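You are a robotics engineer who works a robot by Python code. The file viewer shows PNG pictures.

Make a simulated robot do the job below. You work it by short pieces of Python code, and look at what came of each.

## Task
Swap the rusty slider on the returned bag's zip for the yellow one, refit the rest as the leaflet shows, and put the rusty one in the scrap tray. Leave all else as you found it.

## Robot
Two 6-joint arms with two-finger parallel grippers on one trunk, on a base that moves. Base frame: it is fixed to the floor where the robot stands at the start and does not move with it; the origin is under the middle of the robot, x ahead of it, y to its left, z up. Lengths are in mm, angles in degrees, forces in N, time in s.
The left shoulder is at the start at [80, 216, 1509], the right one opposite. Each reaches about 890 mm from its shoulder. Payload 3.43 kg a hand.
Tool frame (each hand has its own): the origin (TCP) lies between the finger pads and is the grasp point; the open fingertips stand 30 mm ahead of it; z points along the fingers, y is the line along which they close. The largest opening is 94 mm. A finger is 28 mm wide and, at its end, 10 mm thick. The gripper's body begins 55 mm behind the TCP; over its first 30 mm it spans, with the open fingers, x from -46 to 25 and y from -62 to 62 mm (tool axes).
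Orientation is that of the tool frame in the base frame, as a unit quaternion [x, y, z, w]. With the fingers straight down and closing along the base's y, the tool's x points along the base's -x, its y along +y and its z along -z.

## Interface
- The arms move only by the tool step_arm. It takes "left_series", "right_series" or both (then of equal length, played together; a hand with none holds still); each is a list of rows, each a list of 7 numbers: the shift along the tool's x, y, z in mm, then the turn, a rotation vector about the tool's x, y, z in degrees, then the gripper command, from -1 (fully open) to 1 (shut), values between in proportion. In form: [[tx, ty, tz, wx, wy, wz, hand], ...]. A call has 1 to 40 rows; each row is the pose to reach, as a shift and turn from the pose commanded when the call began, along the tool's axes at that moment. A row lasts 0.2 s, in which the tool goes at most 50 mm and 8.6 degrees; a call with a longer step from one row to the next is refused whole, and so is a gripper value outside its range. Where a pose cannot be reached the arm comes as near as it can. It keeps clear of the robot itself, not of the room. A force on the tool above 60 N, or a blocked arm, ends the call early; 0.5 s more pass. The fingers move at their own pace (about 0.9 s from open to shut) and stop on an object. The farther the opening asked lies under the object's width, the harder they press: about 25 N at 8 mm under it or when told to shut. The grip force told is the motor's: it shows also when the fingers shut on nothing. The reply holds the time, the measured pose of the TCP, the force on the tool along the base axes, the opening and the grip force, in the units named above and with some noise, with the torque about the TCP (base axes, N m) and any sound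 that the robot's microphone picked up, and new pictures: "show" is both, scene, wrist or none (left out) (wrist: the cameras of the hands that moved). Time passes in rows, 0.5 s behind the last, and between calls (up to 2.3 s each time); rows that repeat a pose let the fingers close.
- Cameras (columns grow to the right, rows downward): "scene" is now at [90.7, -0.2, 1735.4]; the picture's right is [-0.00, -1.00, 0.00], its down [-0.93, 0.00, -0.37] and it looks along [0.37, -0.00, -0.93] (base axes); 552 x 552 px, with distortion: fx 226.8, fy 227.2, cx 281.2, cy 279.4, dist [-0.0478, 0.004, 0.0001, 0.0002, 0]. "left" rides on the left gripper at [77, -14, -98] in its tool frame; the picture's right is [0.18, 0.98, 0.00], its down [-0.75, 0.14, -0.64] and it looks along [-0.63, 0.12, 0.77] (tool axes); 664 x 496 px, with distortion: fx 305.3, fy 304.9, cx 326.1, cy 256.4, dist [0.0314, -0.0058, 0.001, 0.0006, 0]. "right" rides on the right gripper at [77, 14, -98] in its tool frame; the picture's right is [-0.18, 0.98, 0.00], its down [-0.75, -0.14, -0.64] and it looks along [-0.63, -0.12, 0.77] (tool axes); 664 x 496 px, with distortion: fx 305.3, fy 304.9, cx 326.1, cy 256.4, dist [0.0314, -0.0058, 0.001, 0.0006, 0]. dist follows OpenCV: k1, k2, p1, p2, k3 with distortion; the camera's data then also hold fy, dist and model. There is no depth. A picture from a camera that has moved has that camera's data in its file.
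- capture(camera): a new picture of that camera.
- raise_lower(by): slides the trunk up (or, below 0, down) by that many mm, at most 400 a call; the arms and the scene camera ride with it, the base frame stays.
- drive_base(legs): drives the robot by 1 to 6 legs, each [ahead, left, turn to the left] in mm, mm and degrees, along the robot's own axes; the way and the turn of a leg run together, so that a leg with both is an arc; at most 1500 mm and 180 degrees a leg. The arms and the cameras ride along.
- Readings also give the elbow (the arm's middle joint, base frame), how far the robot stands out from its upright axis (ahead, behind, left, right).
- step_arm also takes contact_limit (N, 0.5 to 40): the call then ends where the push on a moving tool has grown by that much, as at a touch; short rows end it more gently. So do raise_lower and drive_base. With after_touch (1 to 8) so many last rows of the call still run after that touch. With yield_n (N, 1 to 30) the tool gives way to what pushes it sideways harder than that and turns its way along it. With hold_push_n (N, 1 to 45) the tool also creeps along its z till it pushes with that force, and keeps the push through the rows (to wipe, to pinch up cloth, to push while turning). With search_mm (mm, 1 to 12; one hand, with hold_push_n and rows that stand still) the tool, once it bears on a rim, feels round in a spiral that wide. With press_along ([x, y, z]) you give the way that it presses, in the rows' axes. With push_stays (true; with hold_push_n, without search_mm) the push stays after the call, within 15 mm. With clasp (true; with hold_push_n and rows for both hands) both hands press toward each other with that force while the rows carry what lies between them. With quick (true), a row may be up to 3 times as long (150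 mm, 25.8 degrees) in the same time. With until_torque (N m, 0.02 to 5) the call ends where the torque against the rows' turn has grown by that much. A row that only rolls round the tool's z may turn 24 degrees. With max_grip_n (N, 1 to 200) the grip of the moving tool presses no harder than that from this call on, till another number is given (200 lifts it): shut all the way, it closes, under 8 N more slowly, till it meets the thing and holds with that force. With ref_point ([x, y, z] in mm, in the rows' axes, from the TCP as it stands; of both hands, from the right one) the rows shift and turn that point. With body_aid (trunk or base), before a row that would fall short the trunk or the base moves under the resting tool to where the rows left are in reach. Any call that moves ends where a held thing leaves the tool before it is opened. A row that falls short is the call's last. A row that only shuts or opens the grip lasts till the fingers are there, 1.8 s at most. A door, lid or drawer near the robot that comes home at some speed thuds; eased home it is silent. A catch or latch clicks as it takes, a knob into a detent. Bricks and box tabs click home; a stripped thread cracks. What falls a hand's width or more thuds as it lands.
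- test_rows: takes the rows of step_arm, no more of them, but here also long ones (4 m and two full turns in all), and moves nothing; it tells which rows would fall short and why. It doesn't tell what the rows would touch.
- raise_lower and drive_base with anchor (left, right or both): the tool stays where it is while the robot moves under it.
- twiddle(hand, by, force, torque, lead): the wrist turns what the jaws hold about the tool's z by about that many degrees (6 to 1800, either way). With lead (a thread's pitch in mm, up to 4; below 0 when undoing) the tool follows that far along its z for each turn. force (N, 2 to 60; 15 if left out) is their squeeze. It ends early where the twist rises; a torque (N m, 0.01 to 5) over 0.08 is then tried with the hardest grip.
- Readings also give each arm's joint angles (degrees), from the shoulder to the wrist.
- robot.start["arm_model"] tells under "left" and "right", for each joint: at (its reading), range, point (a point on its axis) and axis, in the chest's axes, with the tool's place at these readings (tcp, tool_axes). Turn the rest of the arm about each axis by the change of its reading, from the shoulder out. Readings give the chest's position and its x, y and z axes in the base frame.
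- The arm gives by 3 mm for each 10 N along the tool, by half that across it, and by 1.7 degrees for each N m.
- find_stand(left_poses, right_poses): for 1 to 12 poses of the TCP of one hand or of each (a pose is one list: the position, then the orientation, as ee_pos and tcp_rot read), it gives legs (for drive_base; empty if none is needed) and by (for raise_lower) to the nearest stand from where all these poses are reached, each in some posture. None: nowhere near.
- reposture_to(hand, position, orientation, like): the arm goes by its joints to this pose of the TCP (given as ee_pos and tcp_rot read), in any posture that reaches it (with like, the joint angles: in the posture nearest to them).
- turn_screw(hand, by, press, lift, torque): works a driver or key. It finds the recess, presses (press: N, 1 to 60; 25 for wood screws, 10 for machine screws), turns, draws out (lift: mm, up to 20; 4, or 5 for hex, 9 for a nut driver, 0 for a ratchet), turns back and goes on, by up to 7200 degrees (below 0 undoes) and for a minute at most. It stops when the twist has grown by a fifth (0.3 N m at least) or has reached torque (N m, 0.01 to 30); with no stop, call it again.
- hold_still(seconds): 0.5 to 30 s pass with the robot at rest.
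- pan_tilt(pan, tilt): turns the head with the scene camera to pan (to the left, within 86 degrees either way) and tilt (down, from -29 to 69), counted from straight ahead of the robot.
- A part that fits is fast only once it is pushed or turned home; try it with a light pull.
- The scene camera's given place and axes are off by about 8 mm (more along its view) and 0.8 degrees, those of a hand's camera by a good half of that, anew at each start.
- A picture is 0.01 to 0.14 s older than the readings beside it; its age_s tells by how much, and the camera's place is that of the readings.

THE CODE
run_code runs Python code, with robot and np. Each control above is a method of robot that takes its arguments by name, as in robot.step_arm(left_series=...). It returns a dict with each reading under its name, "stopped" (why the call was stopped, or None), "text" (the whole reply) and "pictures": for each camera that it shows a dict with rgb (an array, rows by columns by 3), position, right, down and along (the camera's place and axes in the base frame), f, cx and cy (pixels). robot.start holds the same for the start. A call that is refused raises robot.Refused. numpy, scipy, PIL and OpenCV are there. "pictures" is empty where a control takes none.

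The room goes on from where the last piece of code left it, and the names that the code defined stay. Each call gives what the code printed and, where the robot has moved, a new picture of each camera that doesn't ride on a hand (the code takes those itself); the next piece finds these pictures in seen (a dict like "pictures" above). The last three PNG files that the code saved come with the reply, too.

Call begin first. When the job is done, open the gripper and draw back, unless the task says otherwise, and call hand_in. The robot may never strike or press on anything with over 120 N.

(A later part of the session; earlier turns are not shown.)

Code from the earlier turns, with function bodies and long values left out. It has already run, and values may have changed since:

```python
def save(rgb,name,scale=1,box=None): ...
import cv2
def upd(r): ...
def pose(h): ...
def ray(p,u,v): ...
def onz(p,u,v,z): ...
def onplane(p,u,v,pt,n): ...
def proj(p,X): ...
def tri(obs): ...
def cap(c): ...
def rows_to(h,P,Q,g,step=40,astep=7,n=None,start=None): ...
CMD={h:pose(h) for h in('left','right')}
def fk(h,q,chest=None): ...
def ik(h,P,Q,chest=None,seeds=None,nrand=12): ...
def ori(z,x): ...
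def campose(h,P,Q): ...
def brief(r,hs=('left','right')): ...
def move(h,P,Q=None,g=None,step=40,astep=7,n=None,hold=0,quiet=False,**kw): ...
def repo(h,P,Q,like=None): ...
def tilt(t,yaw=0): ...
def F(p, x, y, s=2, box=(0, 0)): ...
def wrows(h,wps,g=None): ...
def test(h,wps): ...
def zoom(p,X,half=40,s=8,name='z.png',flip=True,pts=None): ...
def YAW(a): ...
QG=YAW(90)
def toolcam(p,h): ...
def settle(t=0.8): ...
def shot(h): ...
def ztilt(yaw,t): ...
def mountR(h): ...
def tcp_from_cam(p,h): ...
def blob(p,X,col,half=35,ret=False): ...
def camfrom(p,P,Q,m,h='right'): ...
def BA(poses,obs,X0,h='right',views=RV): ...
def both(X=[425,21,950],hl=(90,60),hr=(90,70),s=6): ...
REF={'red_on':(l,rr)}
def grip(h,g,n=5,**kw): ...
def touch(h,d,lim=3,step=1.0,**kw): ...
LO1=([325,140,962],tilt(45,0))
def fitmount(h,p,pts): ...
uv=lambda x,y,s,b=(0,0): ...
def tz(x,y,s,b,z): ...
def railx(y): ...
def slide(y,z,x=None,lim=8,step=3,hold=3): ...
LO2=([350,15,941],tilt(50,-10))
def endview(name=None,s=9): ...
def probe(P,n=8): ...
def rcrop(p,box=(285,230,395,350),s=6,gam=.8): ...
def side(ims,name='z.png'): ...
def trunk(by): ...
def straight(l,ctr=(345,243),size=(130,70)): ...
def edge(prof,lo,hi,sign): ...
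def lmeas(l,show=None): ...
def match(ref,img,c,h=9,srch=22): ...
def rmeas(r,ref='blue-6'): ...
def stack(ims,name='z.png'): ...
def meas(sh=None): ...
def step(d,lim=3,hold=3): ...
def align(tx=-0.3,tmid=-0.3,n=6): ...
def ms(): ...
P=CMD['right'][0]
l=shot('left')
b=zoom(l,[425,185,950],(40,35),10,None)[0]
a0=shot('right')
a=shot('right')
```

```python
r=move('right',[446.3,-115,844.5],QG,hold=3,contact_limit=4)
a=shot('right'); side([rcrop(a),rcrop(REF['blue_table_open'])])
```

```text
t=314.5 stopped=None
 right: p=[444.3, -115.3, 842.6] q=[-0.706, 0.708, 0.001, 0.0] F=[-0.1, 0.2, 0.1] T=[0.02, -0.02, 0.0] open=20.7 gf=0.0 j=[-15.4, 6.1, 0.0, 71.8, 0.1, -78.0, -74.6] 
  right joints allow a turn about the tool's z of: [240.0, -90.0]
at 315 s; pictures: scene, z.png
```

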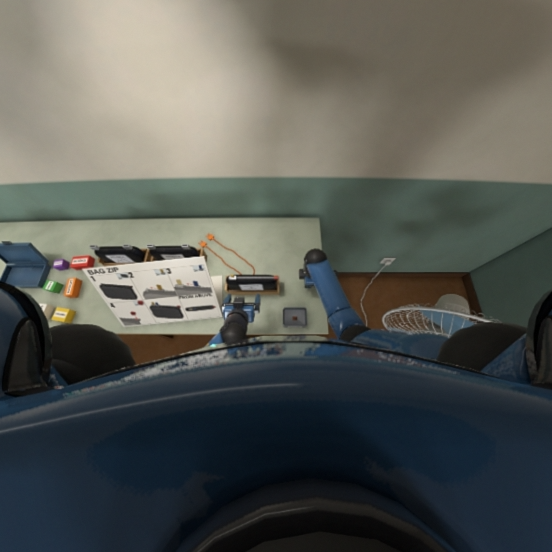

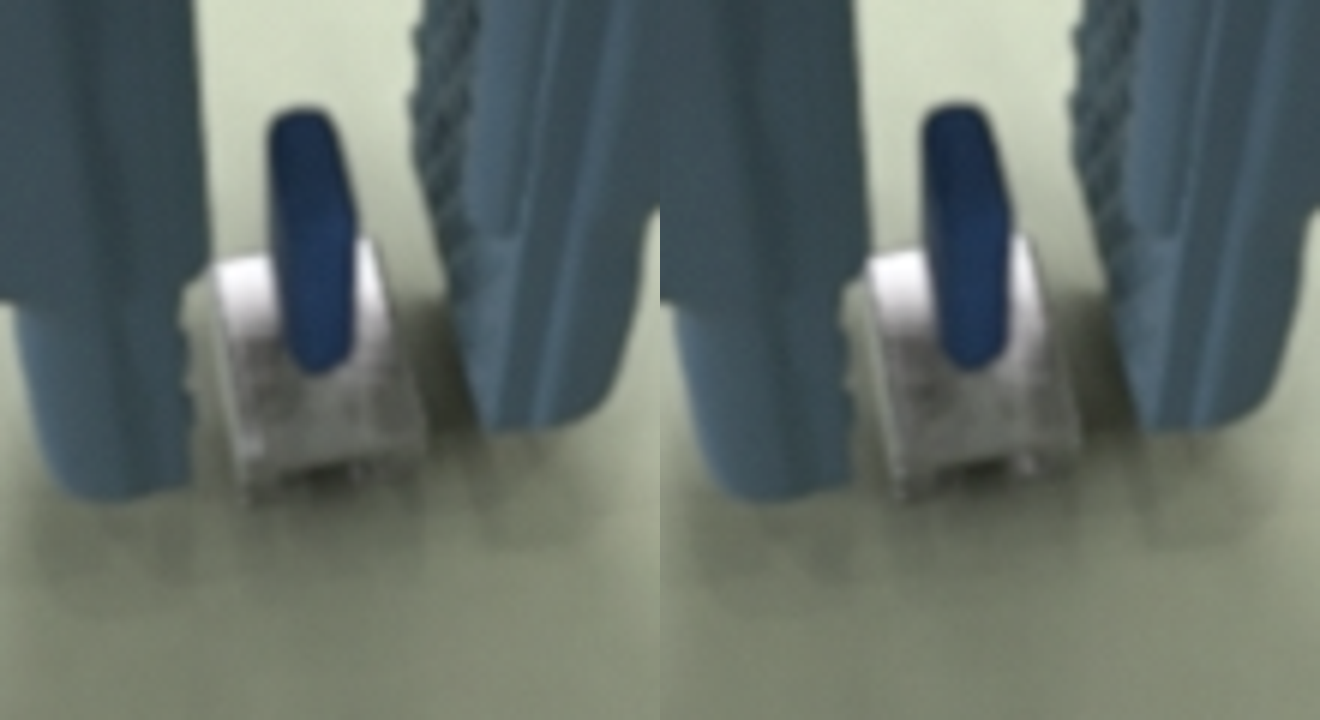

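```python
r=grip('right',1,6)
r=move('right',[446.3,-115,880],QG,step=12,quiet=True)
r=move('right',[446.3,-115,985],QG,quiet=True)
r=move('left',[330,80,958],tilt(46,-12),quiet=True)
r=move('left',*LO2,step=20,quiet=True)
r=move('right',[428,-30,995],QG,quiet=True)
r=move('right',[428,34,995],QG,hold=3,contact_limit=4); settle(.5)
hv=shot('right')
side([rcrop(hv,(285,270,405,400),6,.6),rcrop(REF['blue26'][1],(285,270,405,400),6,.6)])
```

```text
t=316.3 stopped=None
 right: p=[444.4, -115.3, 842.3] q=[-0.706, 0.708, 0.001, 0.0] F=[-0.6, -0.3, -0.3] T=[-0.02, -0.03, 0.0] open=4.9 gf=24.5 j=[-15.4, 6.1, 0.0, 71.7, 0.1, -78.0, -74.6] 
  right joints allow a turn about the tool's z of: [240.0, -90.0]
t=325.1 stopped=None
 right: p=[427.6, 33.2, 997.7] q=[-0.706, 0.708, 0.001, 0.0] F=[0.3, -0.1, -0.7] T=[0.01, 0.0, 0.04] open=4.9 gf=24.7 j=[-35.7, 11.9, 0.0, 92.2, 0.2, -104.1, -54.2] 
  right joints allow a turn about the tool's z of: [220.0, -110.0]
at 326 s; pictures: scene, z.png
```

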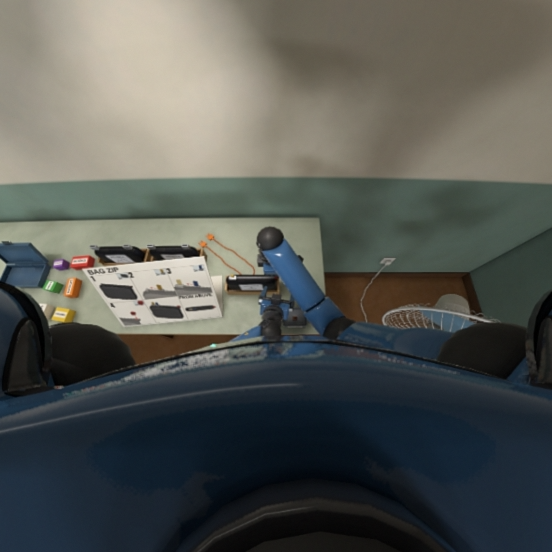

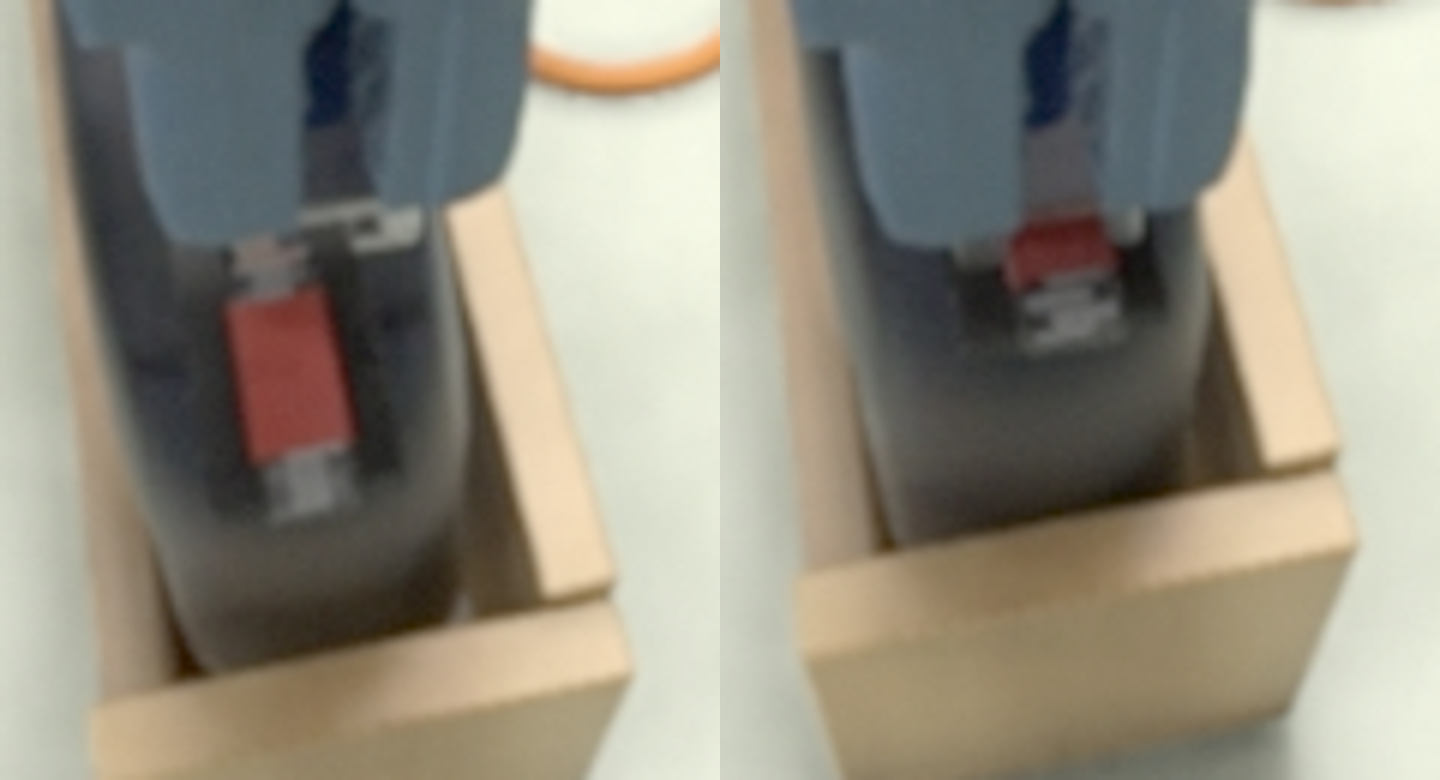

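```python
b=(285,270)
for red,cr,dz in [([(256,466),(356,442)],[(92,712),(612,600)],18.5),([(295,292),(397,268)],[(80,578),(617,470)],0)]:
    a=np.array([tz(x,y,6,b,37.5+dz) for x,y in red]); c=np.array([tz(x,y,6,b,107.5+dz) for x,y in cr])
    print(a.mean(0),c.mean(0),a.mean(0)-c.mean(0),a[0,1]-a[1,1],c[0,1]-c[1,1])
r=move('right',[428,-20,995],QG,quiet=True)
r=move('right',[428,-20,977.5],QG,quiet=True,step=6)
r=move('right',[428,-11,977.5],QG,step=2,hold=3,contact_limit=3,quiet=True); settle(.5)
sh=[]; print(meas(sh)); stack(sh)
```

```text
[21.13  4.21 56.  ] [ 18.09  -1.78 126.  ] [  3.04   5.99 -70.  ] 8.462508996170708 59.9027269385869
[15.38 -0.06 37.5 ] [  9.95  -2.75 107.5 ] [  5.43   2.68 -70.  ] 8.120049976887088 59.25259622973247
{'gap': 11.09, 'bottom': 2.98, 'top': -5.69, 'slope': -0.12, 'rail': 2.75, 'dx': -1.23, 'dy': -5.48, 'spread': 0.06}
at 330 s; pictures: scene, z.png
```

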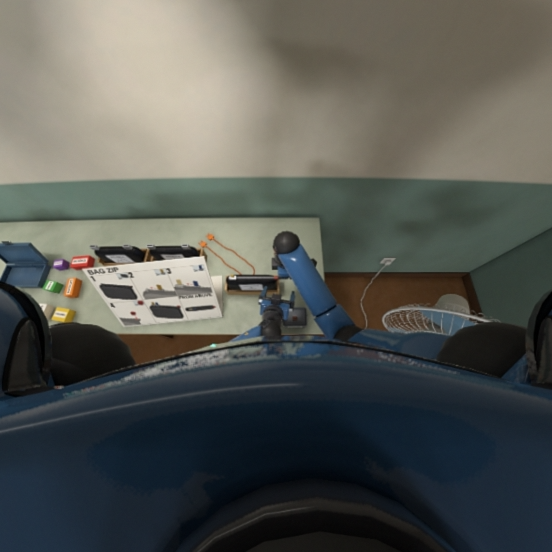

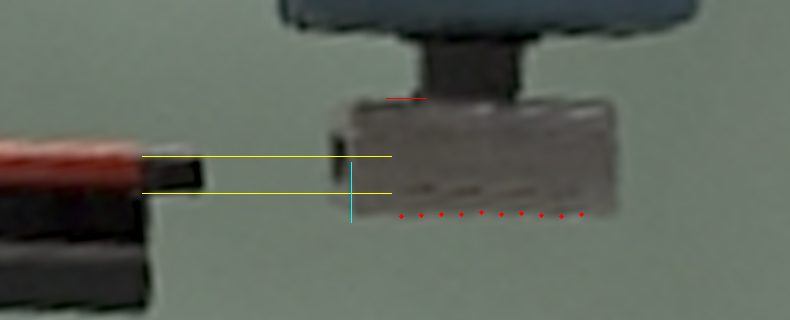

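```python
c6=np.array([tz(x,y,3,(200,200),107.5) for x,y in [(281,360),(530,319)]]); print(c6.mean(0),c6[0,1]-c6[1,1])
# chain by matching the same corner patches from the hover picture
cur=shot('right')
def match2(ref,img,c,c2,h=8,srch=14):
    A=cv2.resize(np.ascontiguousarray(ref['rgb'][::-1,::-1][c[1]-h:c[1]+h+1,c[0]-h:c[0]+h+1]),None,fx=6,fy=6,interpolation=cv2.INTER_CUBIC).astype(np.float32); H=h+srch
    B=cv2.resize(np.ascontiguousarray(img['rgb'][::-1,::-1][c2[1]-H:c2[1]+H+1,c2[0]-H:c2[0]+H+1]),None,fx=6,fy=6,interpolation=cv2.INTER_CUBIC).astype(np.float32)
    m=cv2.matchTemplate(B,A,cv2.TM_CCOEFF_NORMED); _,mx,_,loc=cv2.minMaxLoc(m); return np.array(c2)+np.array(loc)/6-srch,mx
for img,g,dz in [(hv,[(301,398),(390,383)],18.5),(REF['blue26'][1],[(299,379),(391,360)],0)]:
    o=[]
    for c,c2 in zip([(295,330),(377,318)],g):
        p,q=match2(REF['blue-6'][1],img,c,c2); o.append(tz(p[0],p[1],1,(0,0),107.5+dz)-tz(c[0],c[1],1,(0,0),107.5))
    print(np.array(o),np.mean(o,0))
far=np.array([tz(x,y,6,(285,270),56) for x,y in [(227,305),(325,283)]]).mean(0); print(far)
l=shot('left'); save(l['rgb'][::-1,::-1],'l.png',1.5); save(REF['blue-12'][0]['rgb'][::-1,::-1],'l2.png',1.5)
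```

```text
[-21.43  -3.14 107.5 ] 60.22443810837312
[[38.95  0.96 18.5 ]
 [38.56  1.75 18.5 ]] [38.75  1.36 18.5 ]
[[30.91  0.14 -0.  ]
 [30.7   1.07  0.  ]] [30.8   0.61 -0.  ]
[ 6.77  4.28 56.  ]
at 330 s; pictures: l.png, l2.png
```

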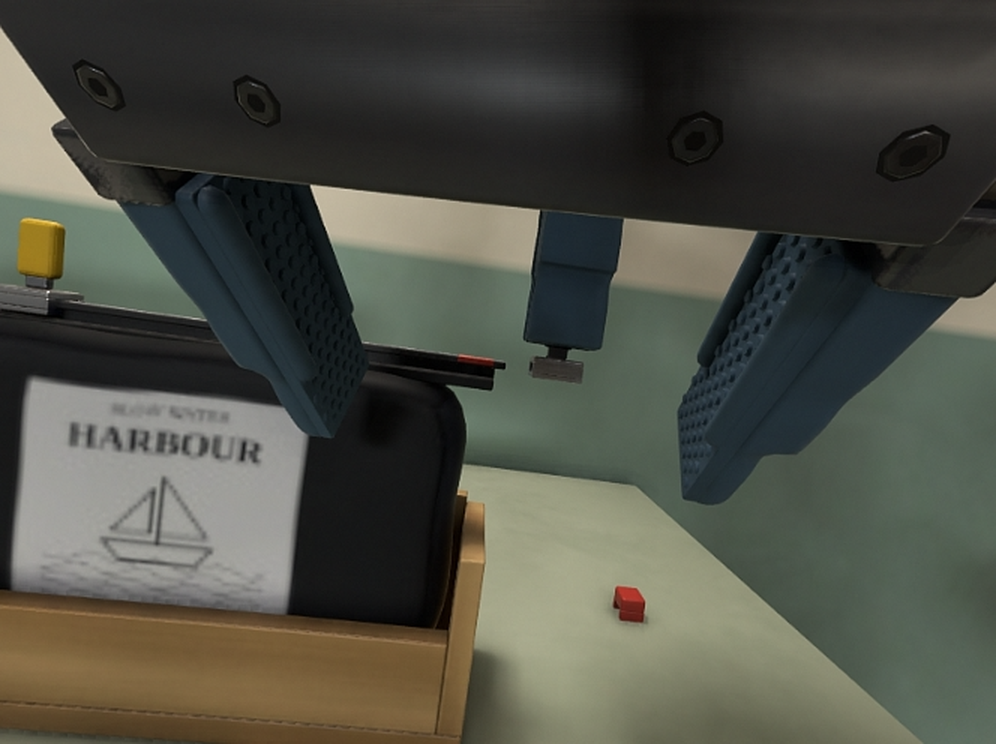

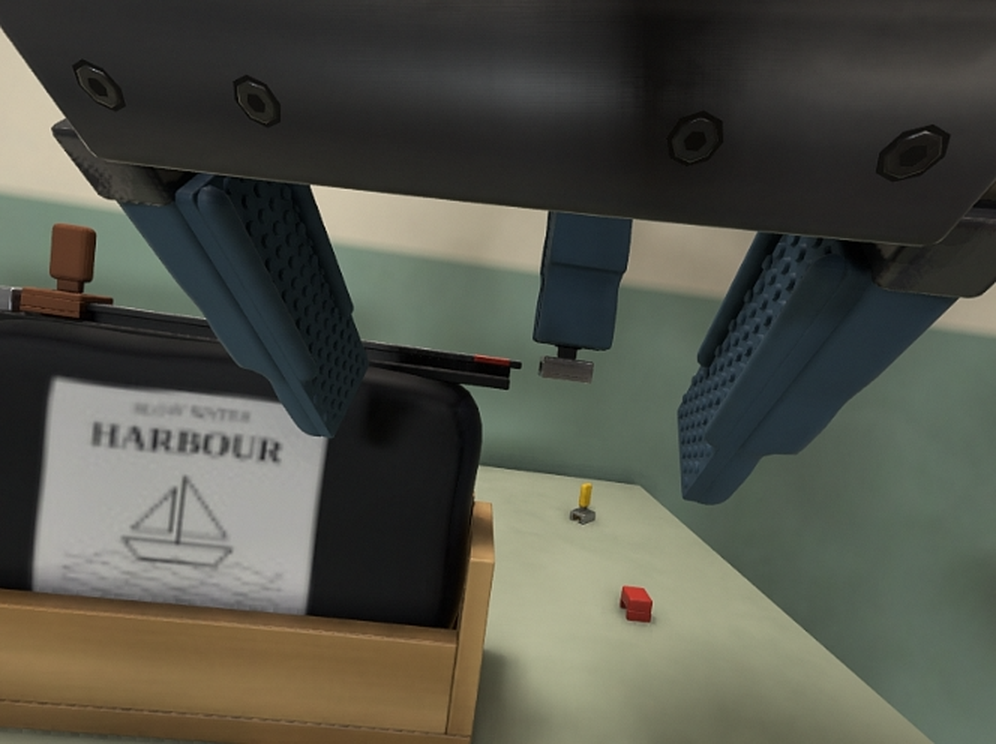

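```python
def align2(tx,tmid=-0.25,n=8,tol=(.35,.3)):
    hist=[]
    for i in range(n):
        m=ms(); P=CMD['right'][0]; ex=tx-m['dx']; ez=m['mid']-tmid; print(P,m,'err',round(ex,2),round(ez,2))
        if abs(ex)<tol[0] and abs(ez)<tol[1]: return True
        hist.append([P[0]+ex,P[2]+ez]); t=np.mean(hist[-3:],0)
        probe([t[0],P[1],t[1]],3)
    return False
step([-1.6,7.5,-0.9])
ok=align2(-2.9); sh=[]; print(ok,meas(sh)); stack(sh)
```

```text
[426.4  -3.5 976.6] read [425.3, -4.4, 978.1] F [-0.7, -0.5, -0.5] T [-0.01, 0.01, 0.0] 4.9 None []
[426.4  -3.5 976.6] {'gap': 3.05, 'mid': -0.2, 'slope': 0.12, 'dx': -1.86, 'dy': 0.84} err -1.04 0.05
[425.36  -3.5  976.65] {'gap': 3.2, 'mid': -0.12, 'slope': -0.26, 'dx': -1.88, 'dy': 0.72} err -1.02 0.13
[424.85  -3.5  976.71] {'gap': 3.12, 'mid': 0.3, 'slope': 0.61, 'dx': -3.21, 'dy': 0.59} err 0.31 0.55
[424.95  -3.5  976.9 ] {'gap': 3.2, 'mid': 0.29, 'slope': 0.49, 'dx': -3.21, 'dy': 0.53} err 0.31 0.54
[424.92  -3.5  977.16] {'gap': 3.2, 'mid': 0.29, 'slope': 0.36, 'dx': -3.21, 'dy': 0.53} err 0.31 0.54
[425.22  -3.5  977.47] {'gap': 3.12, 'mid': 0.7, 'slope': 0.71, 'dx': -2.43, 'dy': 0.32} err -0.47 0.95
[425.08  -3.5  977.85] {'gap': 3.2, 'mid': -0.45, 'slope': 0.16, 'dx': -3.31, 'dy': 0.99} err 0.41 -0.2
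[425.16  -3.5  977.92] {'gap': 3.2, 'mid': -0.5, 'slope': 0.03, 'dx': -3.31, 'dy': 0.99} err 0.41 -0.25
False {'gap': 3.72, 'bottom': 3.16, 'top': -5.65, 'slope': 0.02, 'rail': 2.83, 'dx': -3.05, 'dy': 1.37, 'spread': -0.04}
at 341 s; pictures: scene, z.png
```

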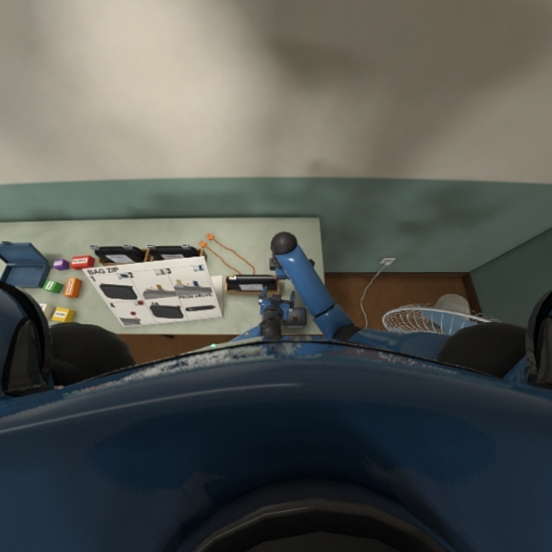

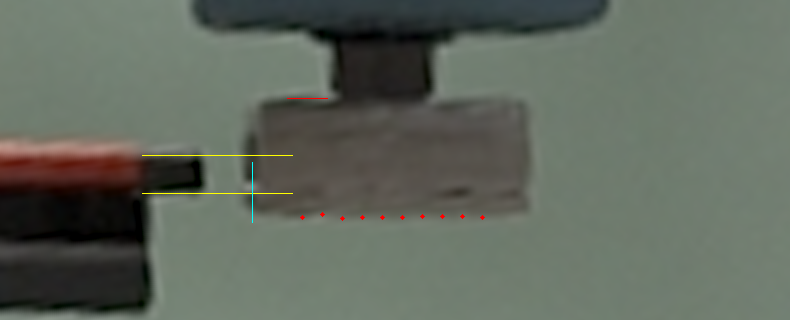

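```python
print(CMD['right'][0])
probe([425.25,-1.7,977.35],3); print(ms())
```

```text
[425.27  -3.5  977.91]
{'gap': 1.41, 'mid': 0.37, 'slope': 0.78, 'dx': -4.01, 'dy': 2.23}
at 342 s; pictures: scene
```

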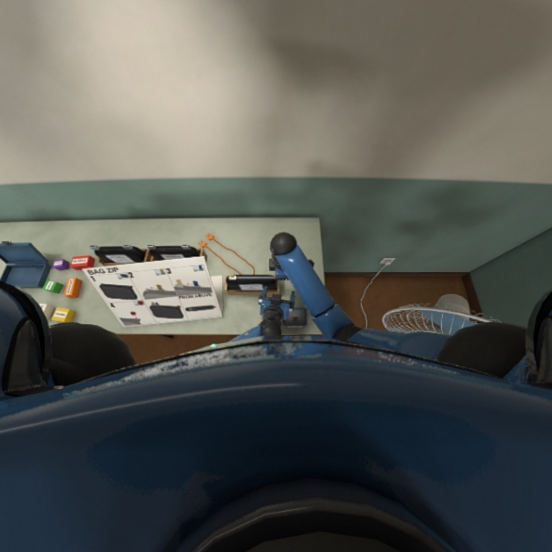

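```python
probe([425.9,-1.7,977.65],3)
ok=align2(-2.9,n=8,tol=(.45,.4)); print(ok)
if ok:
    r=step([0,4,0],lim=3)
    im,l,rr=endview(); im.save('z.png'); print(rmeas(rr))
```

```text
[425.9   -1.7  977.65] {'gap': 1.34, 'mid': -0.36, 'slope': 0.24, 'dx': -2.84, 'dy': 2.51} err -0.06 -0.11
True
[425.9    2.3  977.65] read [424.0, 0.8, 977.6] F [0.4, 0.5, 0.0] T [0.02, 0.01, -0.05] 4.9 None []
{'dx': np.float64(-2.45), 'dy': np.float64(6.33), 'spread': np.float64(0.02)}
at 345 s; pictures: scene, z.png
```

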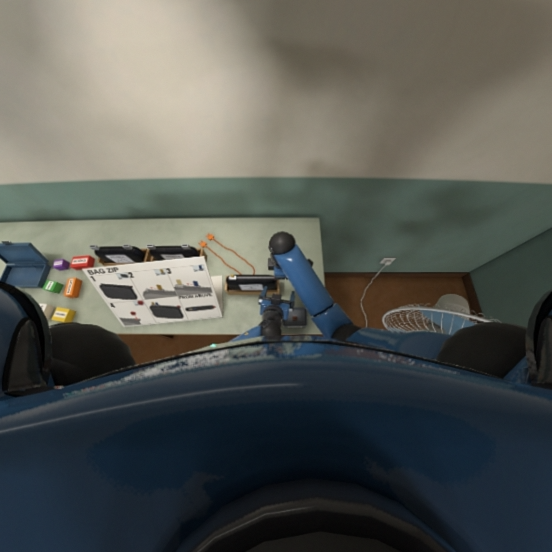

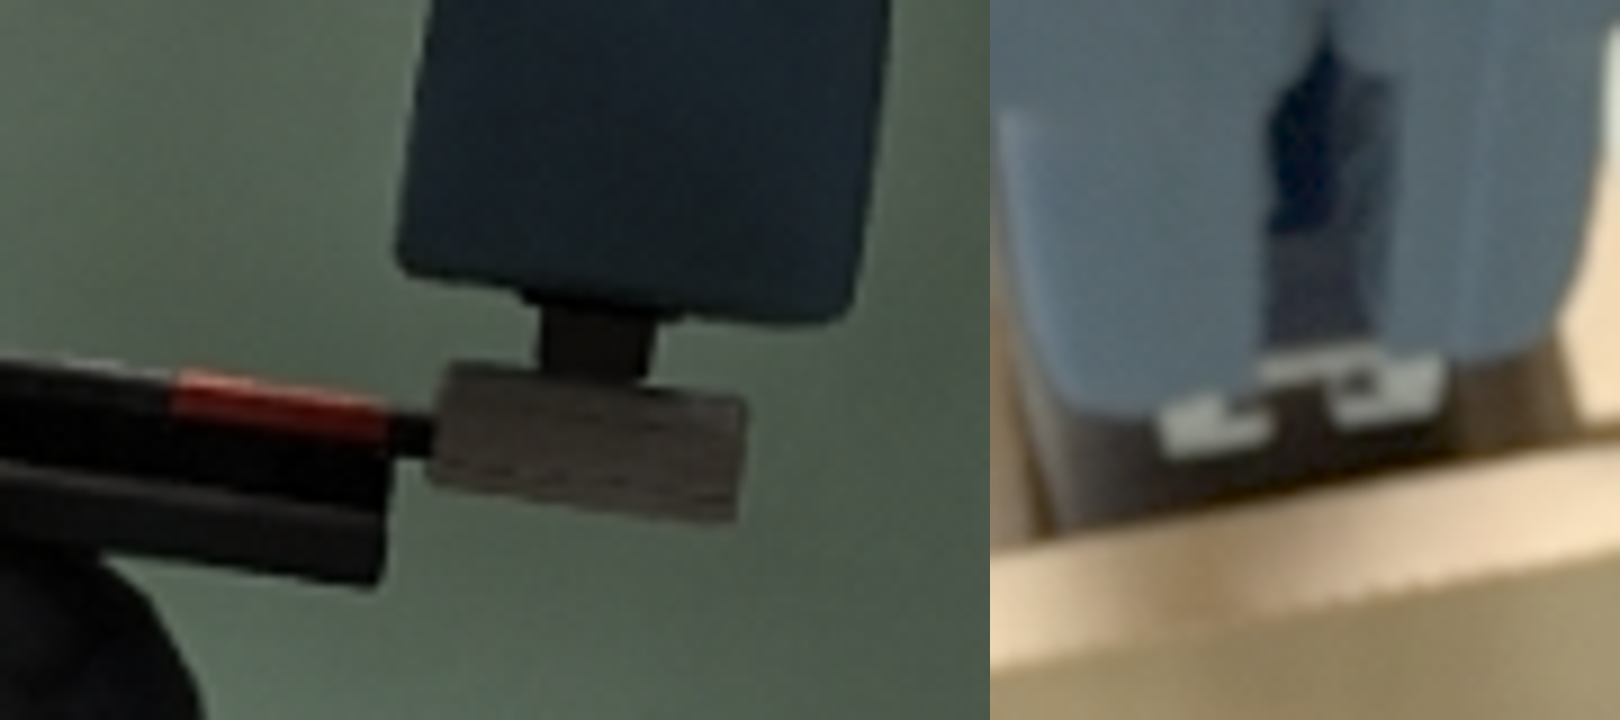

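```python
for d in (6,10,14):
    r=step([-0.1,d,0],lim=4)
    if r['stopped']: break
im,l,rr=endview(); im.save('z.png')
```

```text
[425.8    8.3  977.65] read [423.2, 6.4, 977.7] F [0.1, 0.4, 1.2] T [0.02, 0.01, -0.02] 4.9 None []
[425.7   18.3  977.65] read [424.1, 17.6, 978.5] F [0.8, -0.6, 1.0] T [0.02, 0.03, -0.04] 4.9 None []
[425.6   32.3  977.65] read [423.4, 30.1, 979.7] F [0.1, 0.8, 0.2] T [0.02, -0.04, 0.03] 4.9 None []
at 354 s; pictures: scene, z.png
```

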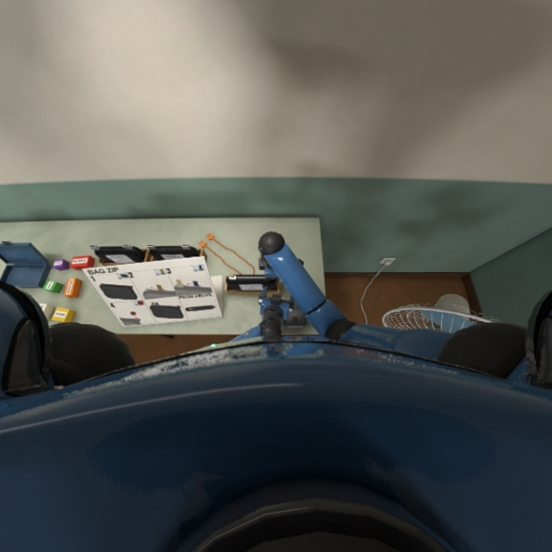

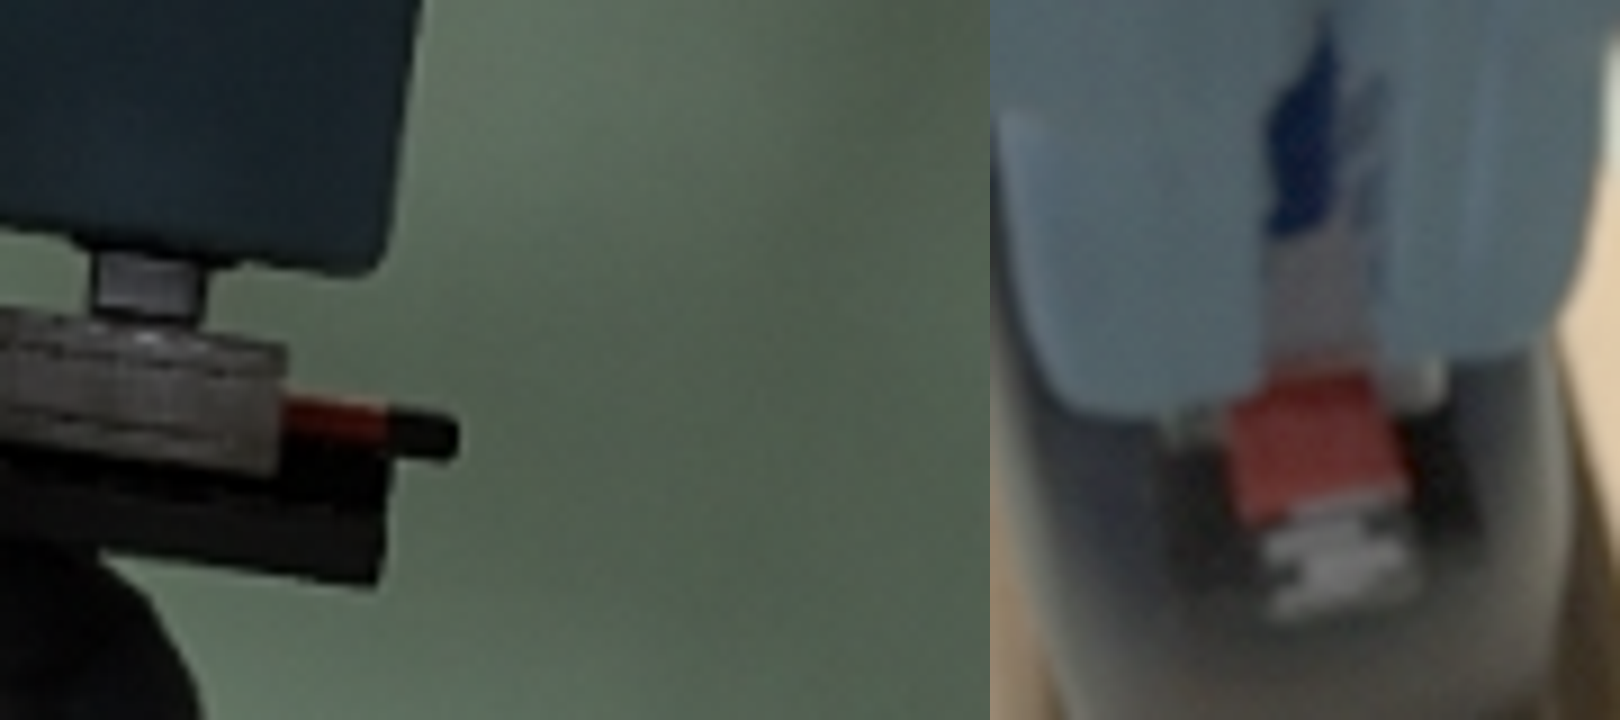

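```python
r=move('left',[330,80,958],tilt(46,-12),quiet=True)
r=move('left',*LO1,quiet=True)
for y in (60,90,120,148):
    r=slide(y,977.7,x=425.6+(y-32)*0.003,lim=6)
    if r['stopped'] or np.linalg.norm(r['right_force'])>6: break
l,rr=both([425,170,955],(80,55),(70,70),7)
```

```text
[425.68  60.   977.7 ] read [424.9, 59.8, 978.3] F [0.0, 0.6, -0.7] T [0.02, 0.01, -0.02] 4.9 None []
[425.77  90.   977.7 ] read [422.6, 89.4, 978.4] F [-0.7, 0.0, 1.7] T [0.01, -0.04, 0.01] 4.9 None []
[425.86 120.   977.7 ] read [421.5, 120.3, 978.4] F [0.7, -0.3, -0.6] T [0.03, 0.02, -0.01] 4.9 None []
[425.95 148.   977.7 ] read [424.5, 146.9, 977.6] F [-0.2, 0.1, 0.1] T [0.07, -0.02, 0.0] 4.9 None []
l.png box (232, 185) scale 7
r.png box (262, 173) scale 7
at 368 s; pictures: scene, l.png, r.png
```

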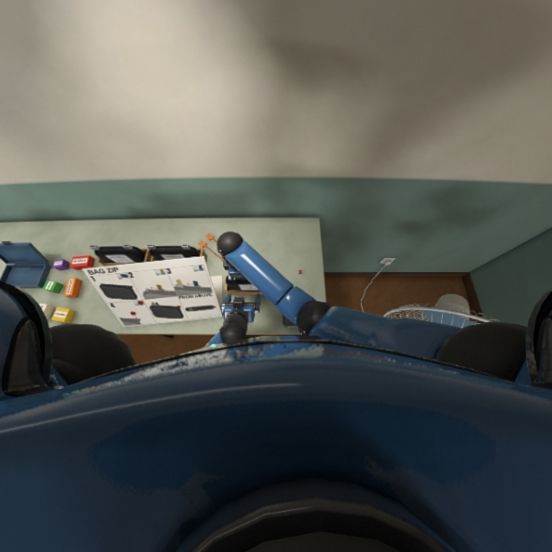

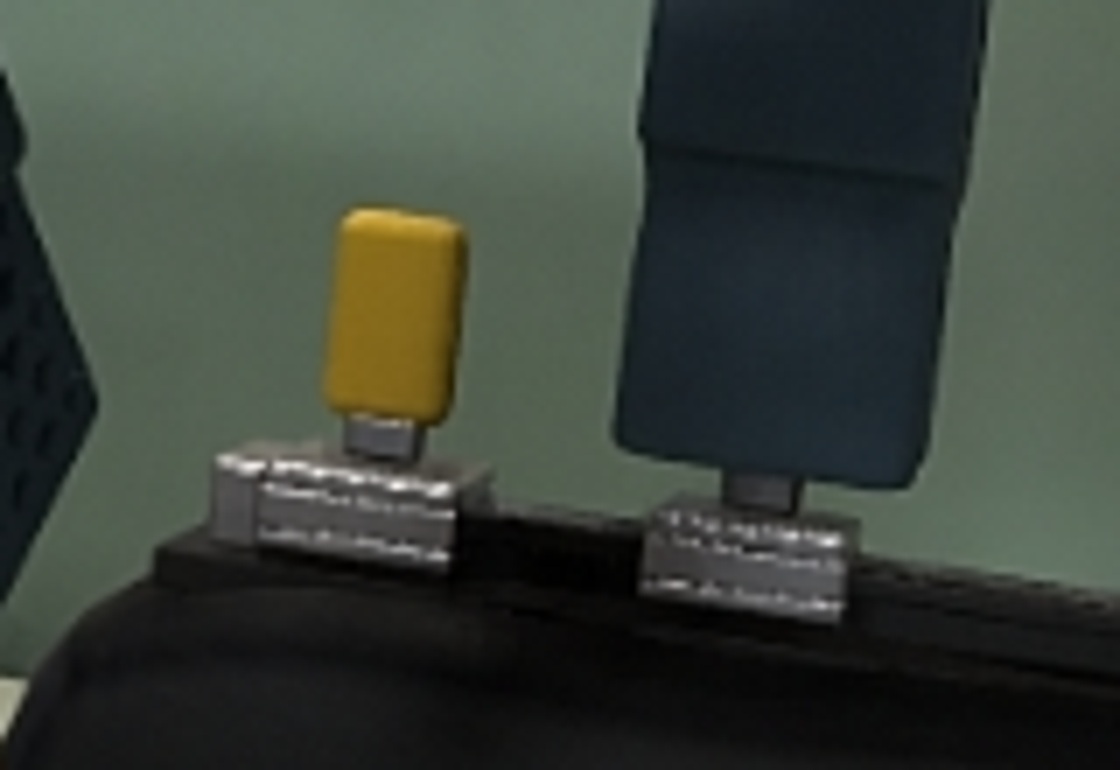

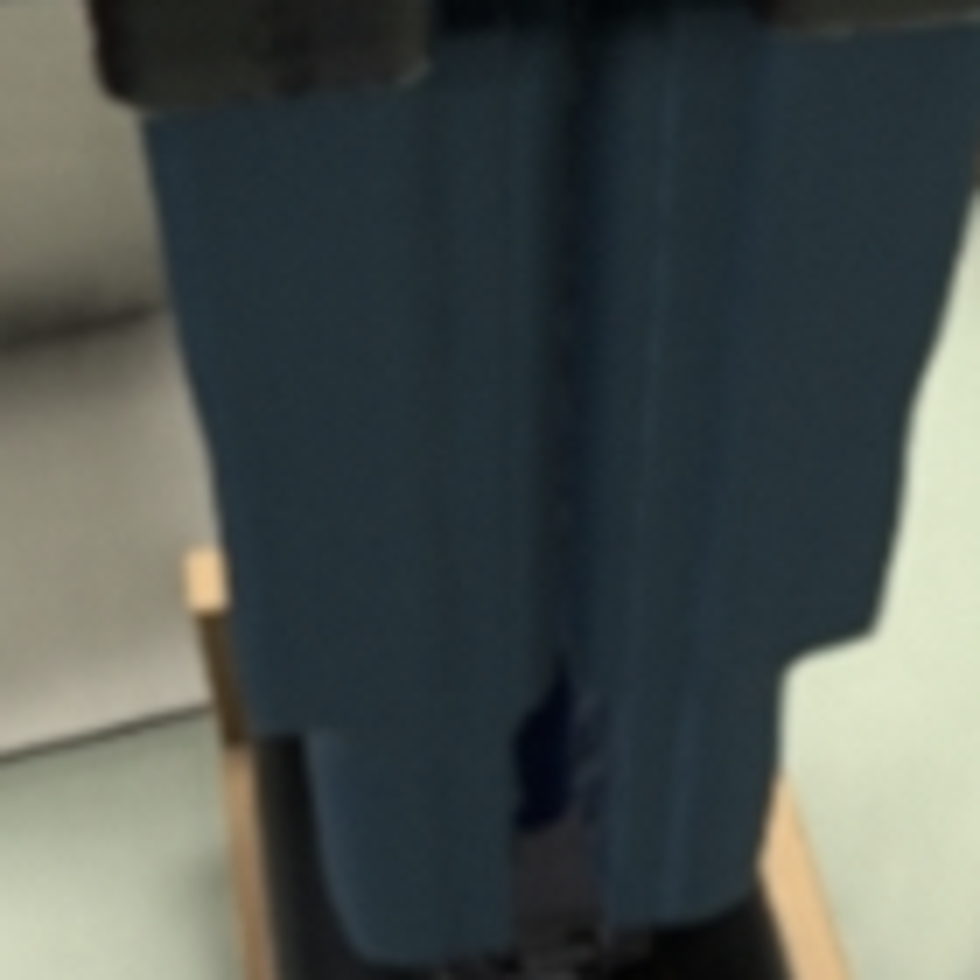

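```python
r=step([0,16,0.1],lim=5)
l=shot('left'); zoom(l,[425,175,950],(55,35),10,'l.png')
```

```text
[425.95 164.   977.8 ] read [423.5, 162.9, 977.6] F [0.2, -1.1, 2.6] T [-0.06, -0.01, 0.0] 4.9 None []
l.png box (250, 211) scale 10
at 372 s; pictures: scene, l.png
```

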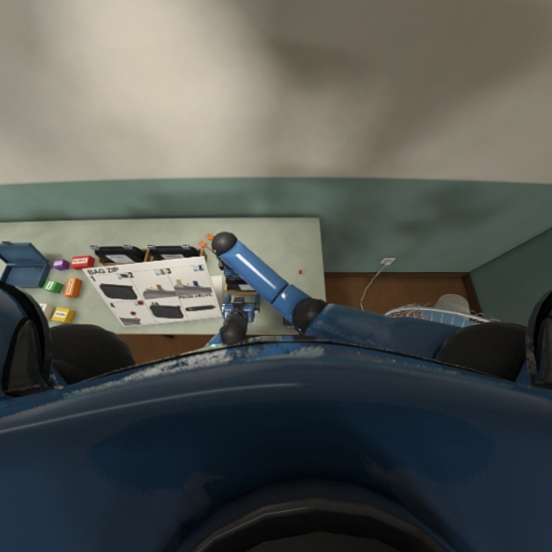

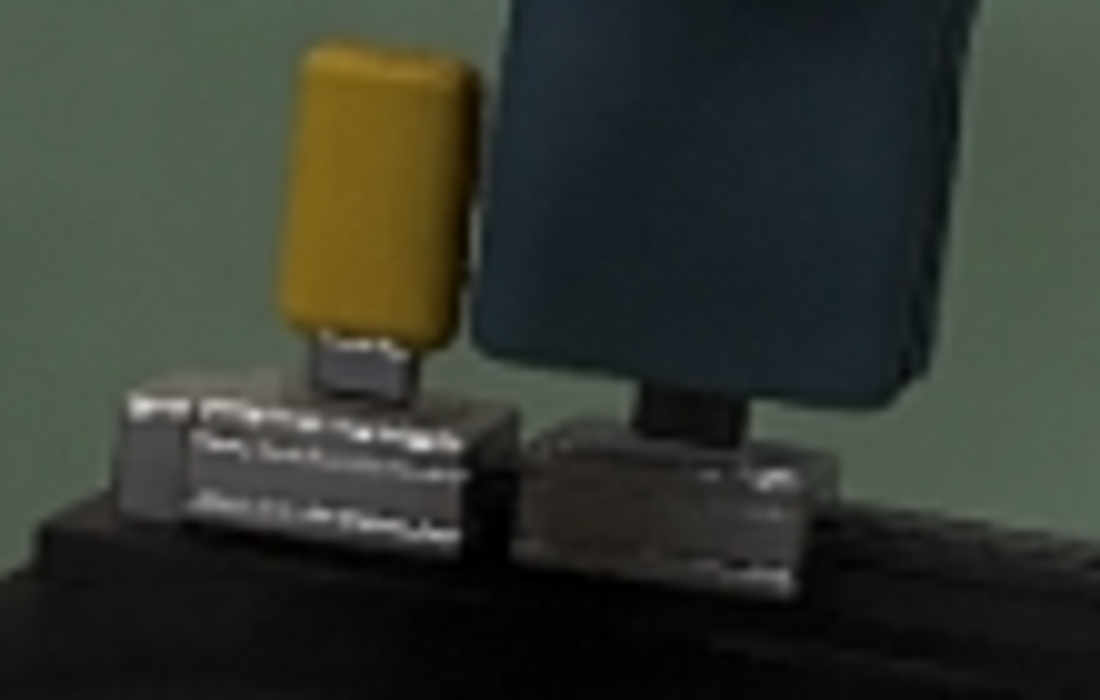

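```python
r=grip('right',0.55,4)
P=CMD['right'][0]
r=move('right',[P[0],P[1]-1,1015],QG,step=10,hold=2,quiet=True)
l=shot('left'); zoom(l,[425,175,950],(55,35),10,'l.png')
r=move('right',[427,60,1020],QG,g=0.35,quiet=True)
r=move('right',[506.5,-85,1000],QG,quiet=True)
r=move('right',[506.5,-85,900],QG,quiet=True)
r=move('right',[506.5,-85,860],QG,hold=3,contact_limit=4)
a=shot('right'); side([rcrop(a,(275,230,405,370)),rcrop(REF['red_table_open'],(275,230,405,370))])
```

```text
t=373.6 stopped=None
 right: p=[423.1, 163.4, 976.4] q=[-0.706, 0.708, 0.001, 0.0] F=[-0.6, -0.1, -0.5] T=[-0.01, -0.01, 0.0] open=20.9 gf=0.3 j=[-47.8, 26.0, 0.0, 67.6, 0.1, -93.7, -42.1] 
  right joints allow a turn about the tool's z of: [210.0, -130.0]
l.png box (250, 211) scale 10
t=381.1 stopped=None
 right: p=[501.4, -88.3, 861.3] q=[-0.706, 0.708, 0.001, 0.0] F=[0.1, 0.4, 1.1] T=[0.02, -0.01, 0.01] open=30.9 gf=0.1 j=[-16.8, 16.6, 0.0, 60.8, 0.1, -77.5, -73.2] 
  right joints allow a turn about the tool's z of: [240.0, -90.0]
at 381 s; pictures: scene, l.png, z.png
```

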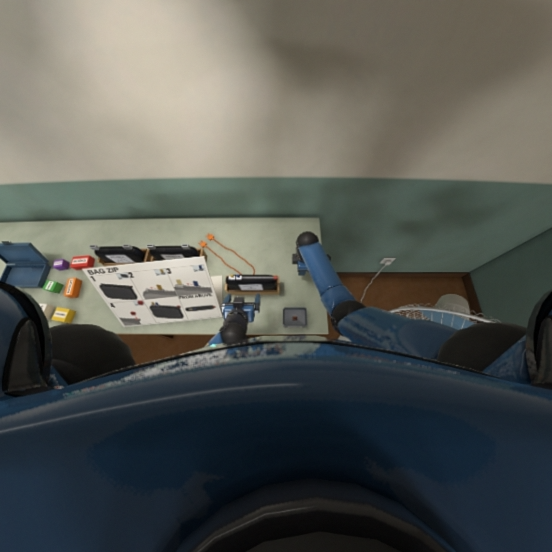

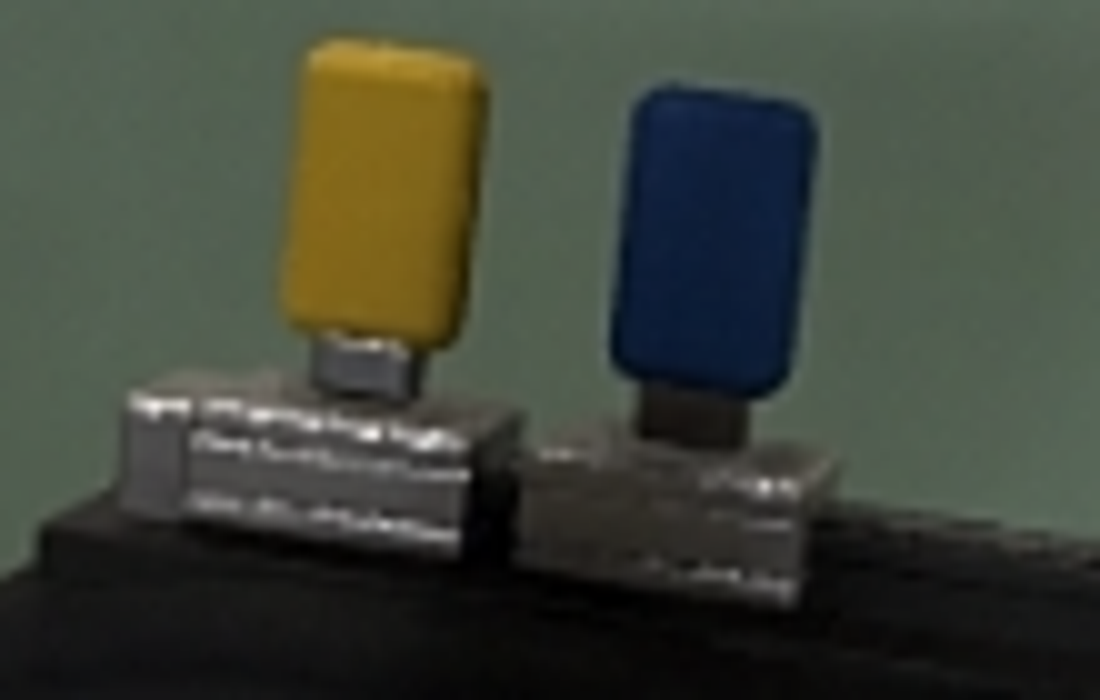

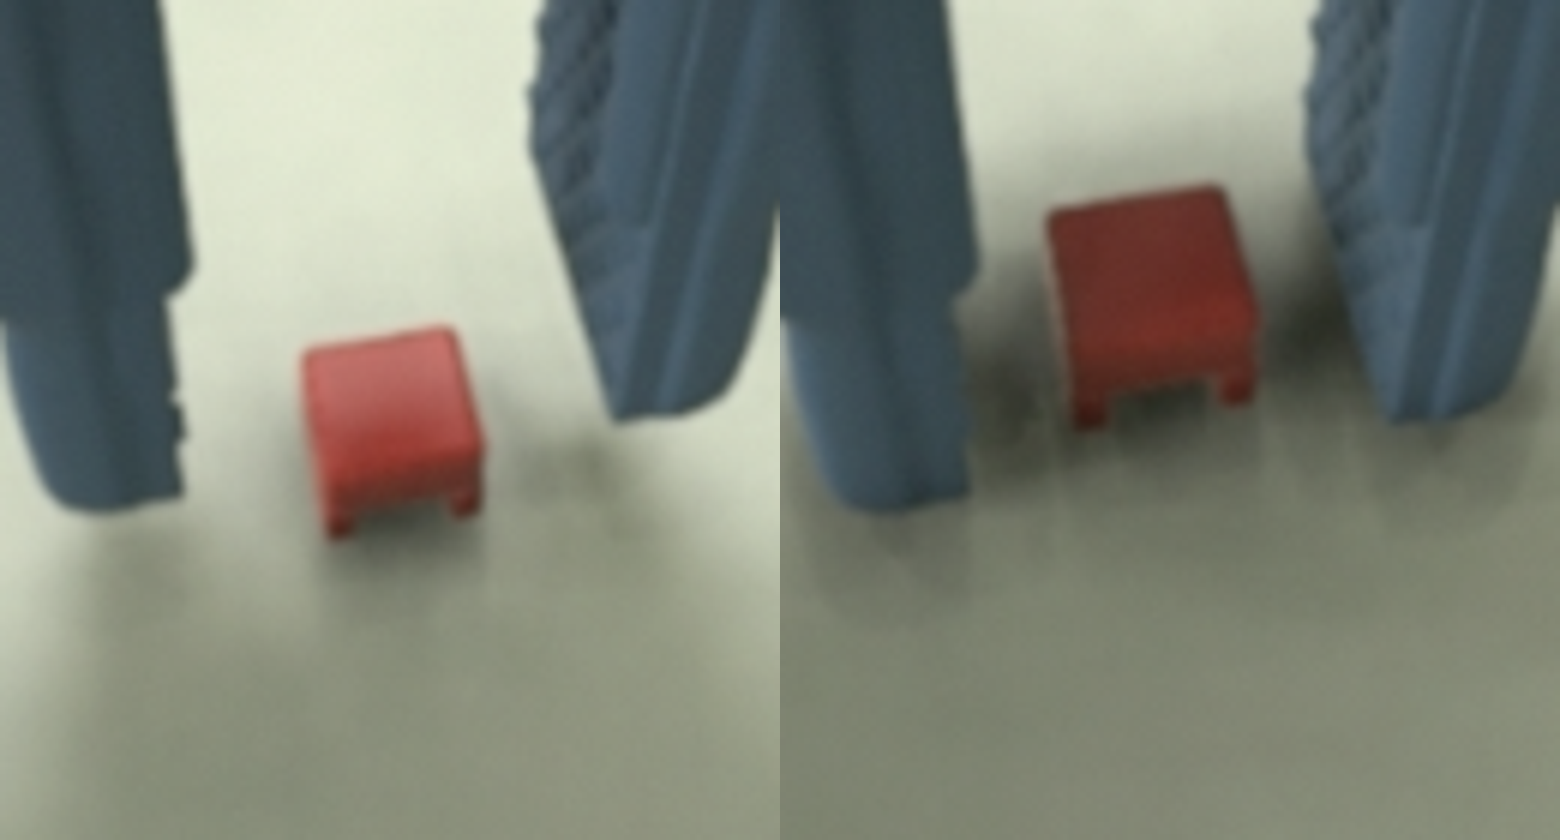

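```python
r=move('right',[508.5,-83.5,834.8],QG,hold=3,contact_limit=4)
a=shot('right'); side([rcrop(a),rcrop(REF['red_table_open'])])
```

```text
t=382.9 stopped=None
 right: p=[505.6, -84.3, 836.8] q=[-0.706, 0.708, 0.001, 0.0] F=[-0.2, -0.1, 0.7] T=[-0.03, 0.0, 0.03] open=30.9 gf=0.0 j=[-17.1, 19.4, 0.0, 52.1, 0.1, -71.5, -72.8] 
  right joints allow a turn about the tool's z of: [240.0, -100.0]
at 383 s; pictures: scene, z.png
```

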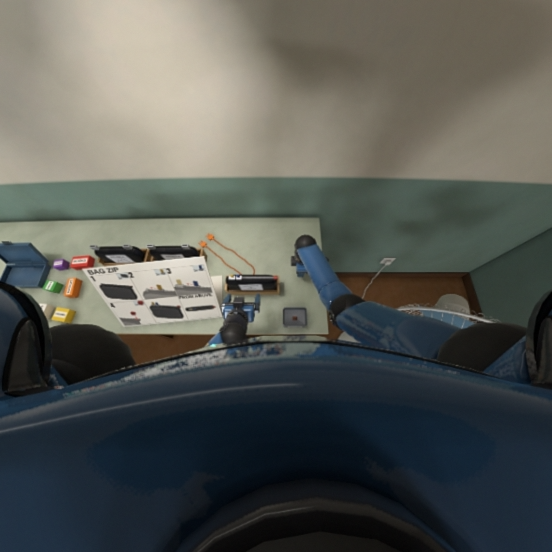

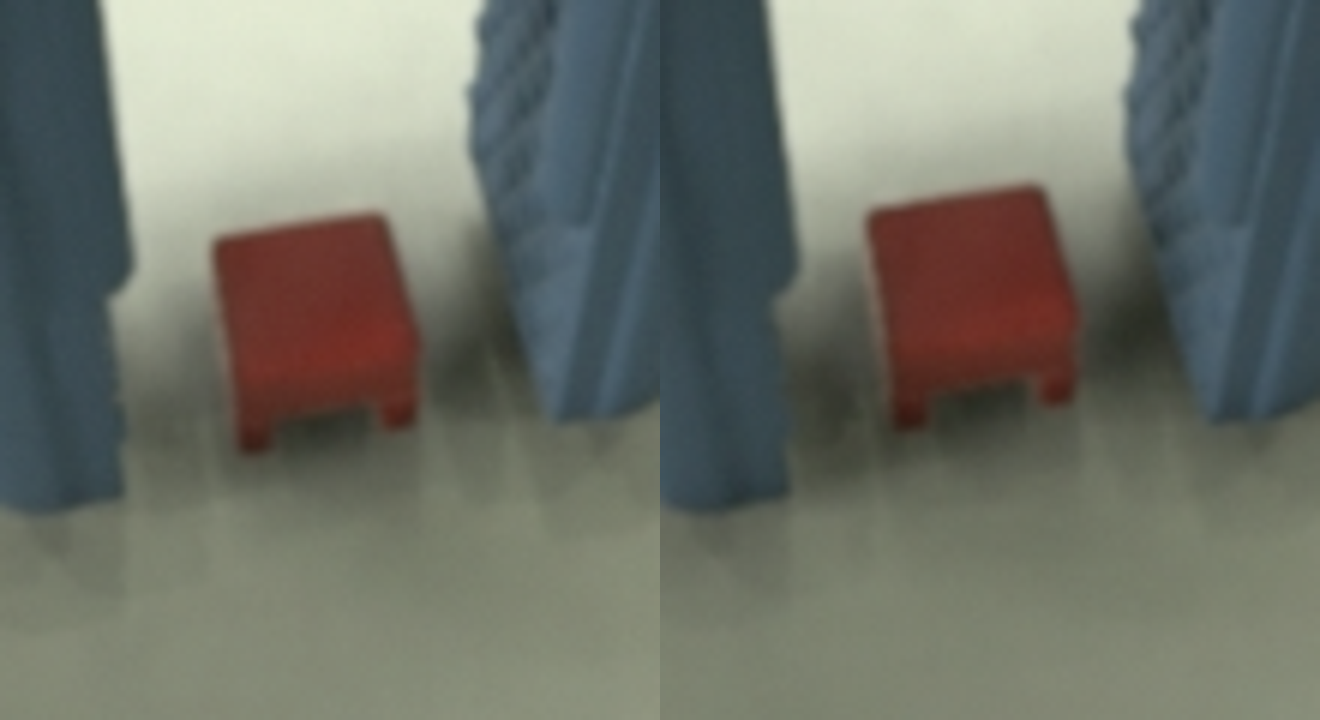

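```python
r=move('right',[508.5,-84,833.3],QG,hold=2,contact_limit=4,quiet=True)
r=grip('right',1,6)
r=move('right',[508.5,-84,870],QG,step=12,quiet=True)
r=move('right',[508.5,-84,990],QG,quiet=True)
r=move('left',[330,80,958],tilt(46,-12),quiet=True)
r=move('left',*LO2,step=20,quiet=True)
r=move('right',[440,-10,992],QG,quiet=True)
r=move('right',[425.5,27,982],QG,hold=3,contact_limit=4); settle(.5)
LB=(266,190,376,270); RB=(305,255,375,345)
im,l,rr=endview(); im.save('z.png')
side([rcrop(REF['red_12'][1],RB,9,.6),rcrop(REF['red_4'][1],RB,9,.6)],'r.png')
```

```text
t=385.5 stopped=None
 right: p=[505.6, -84.2, 834.0] q=[-0.706, 0.708, 0.001, 0.0] F=[0.4, 0.1, -0.3] T=[0.02, -0.02, 0.04] open=13.9 gf=24.8 j=[-17.1, 19.8, 0.0, 50.9, 0.1, -70.8, -72.8] 
  right joints allow a turn about the tool's z of: [240.0, -100.0]
t=393.4 stopped=None
 right: p=[424.9, 27.1, 981.1] q=[-0.706, 0.708, 0.001, 0.0] F=[-0.6, -0.5, -0.9] T=[0.01, -0.02, 0.01] open=13.9 gf=24.9 j=[-35.1, 10.5, 0.0, 91.2, 0.1, -101.7, -54.8] 
  right joints allow a turn about the tool's z of: [220.0, -110.0]
at 394 s; pictures: scene, z.png, r.png
```

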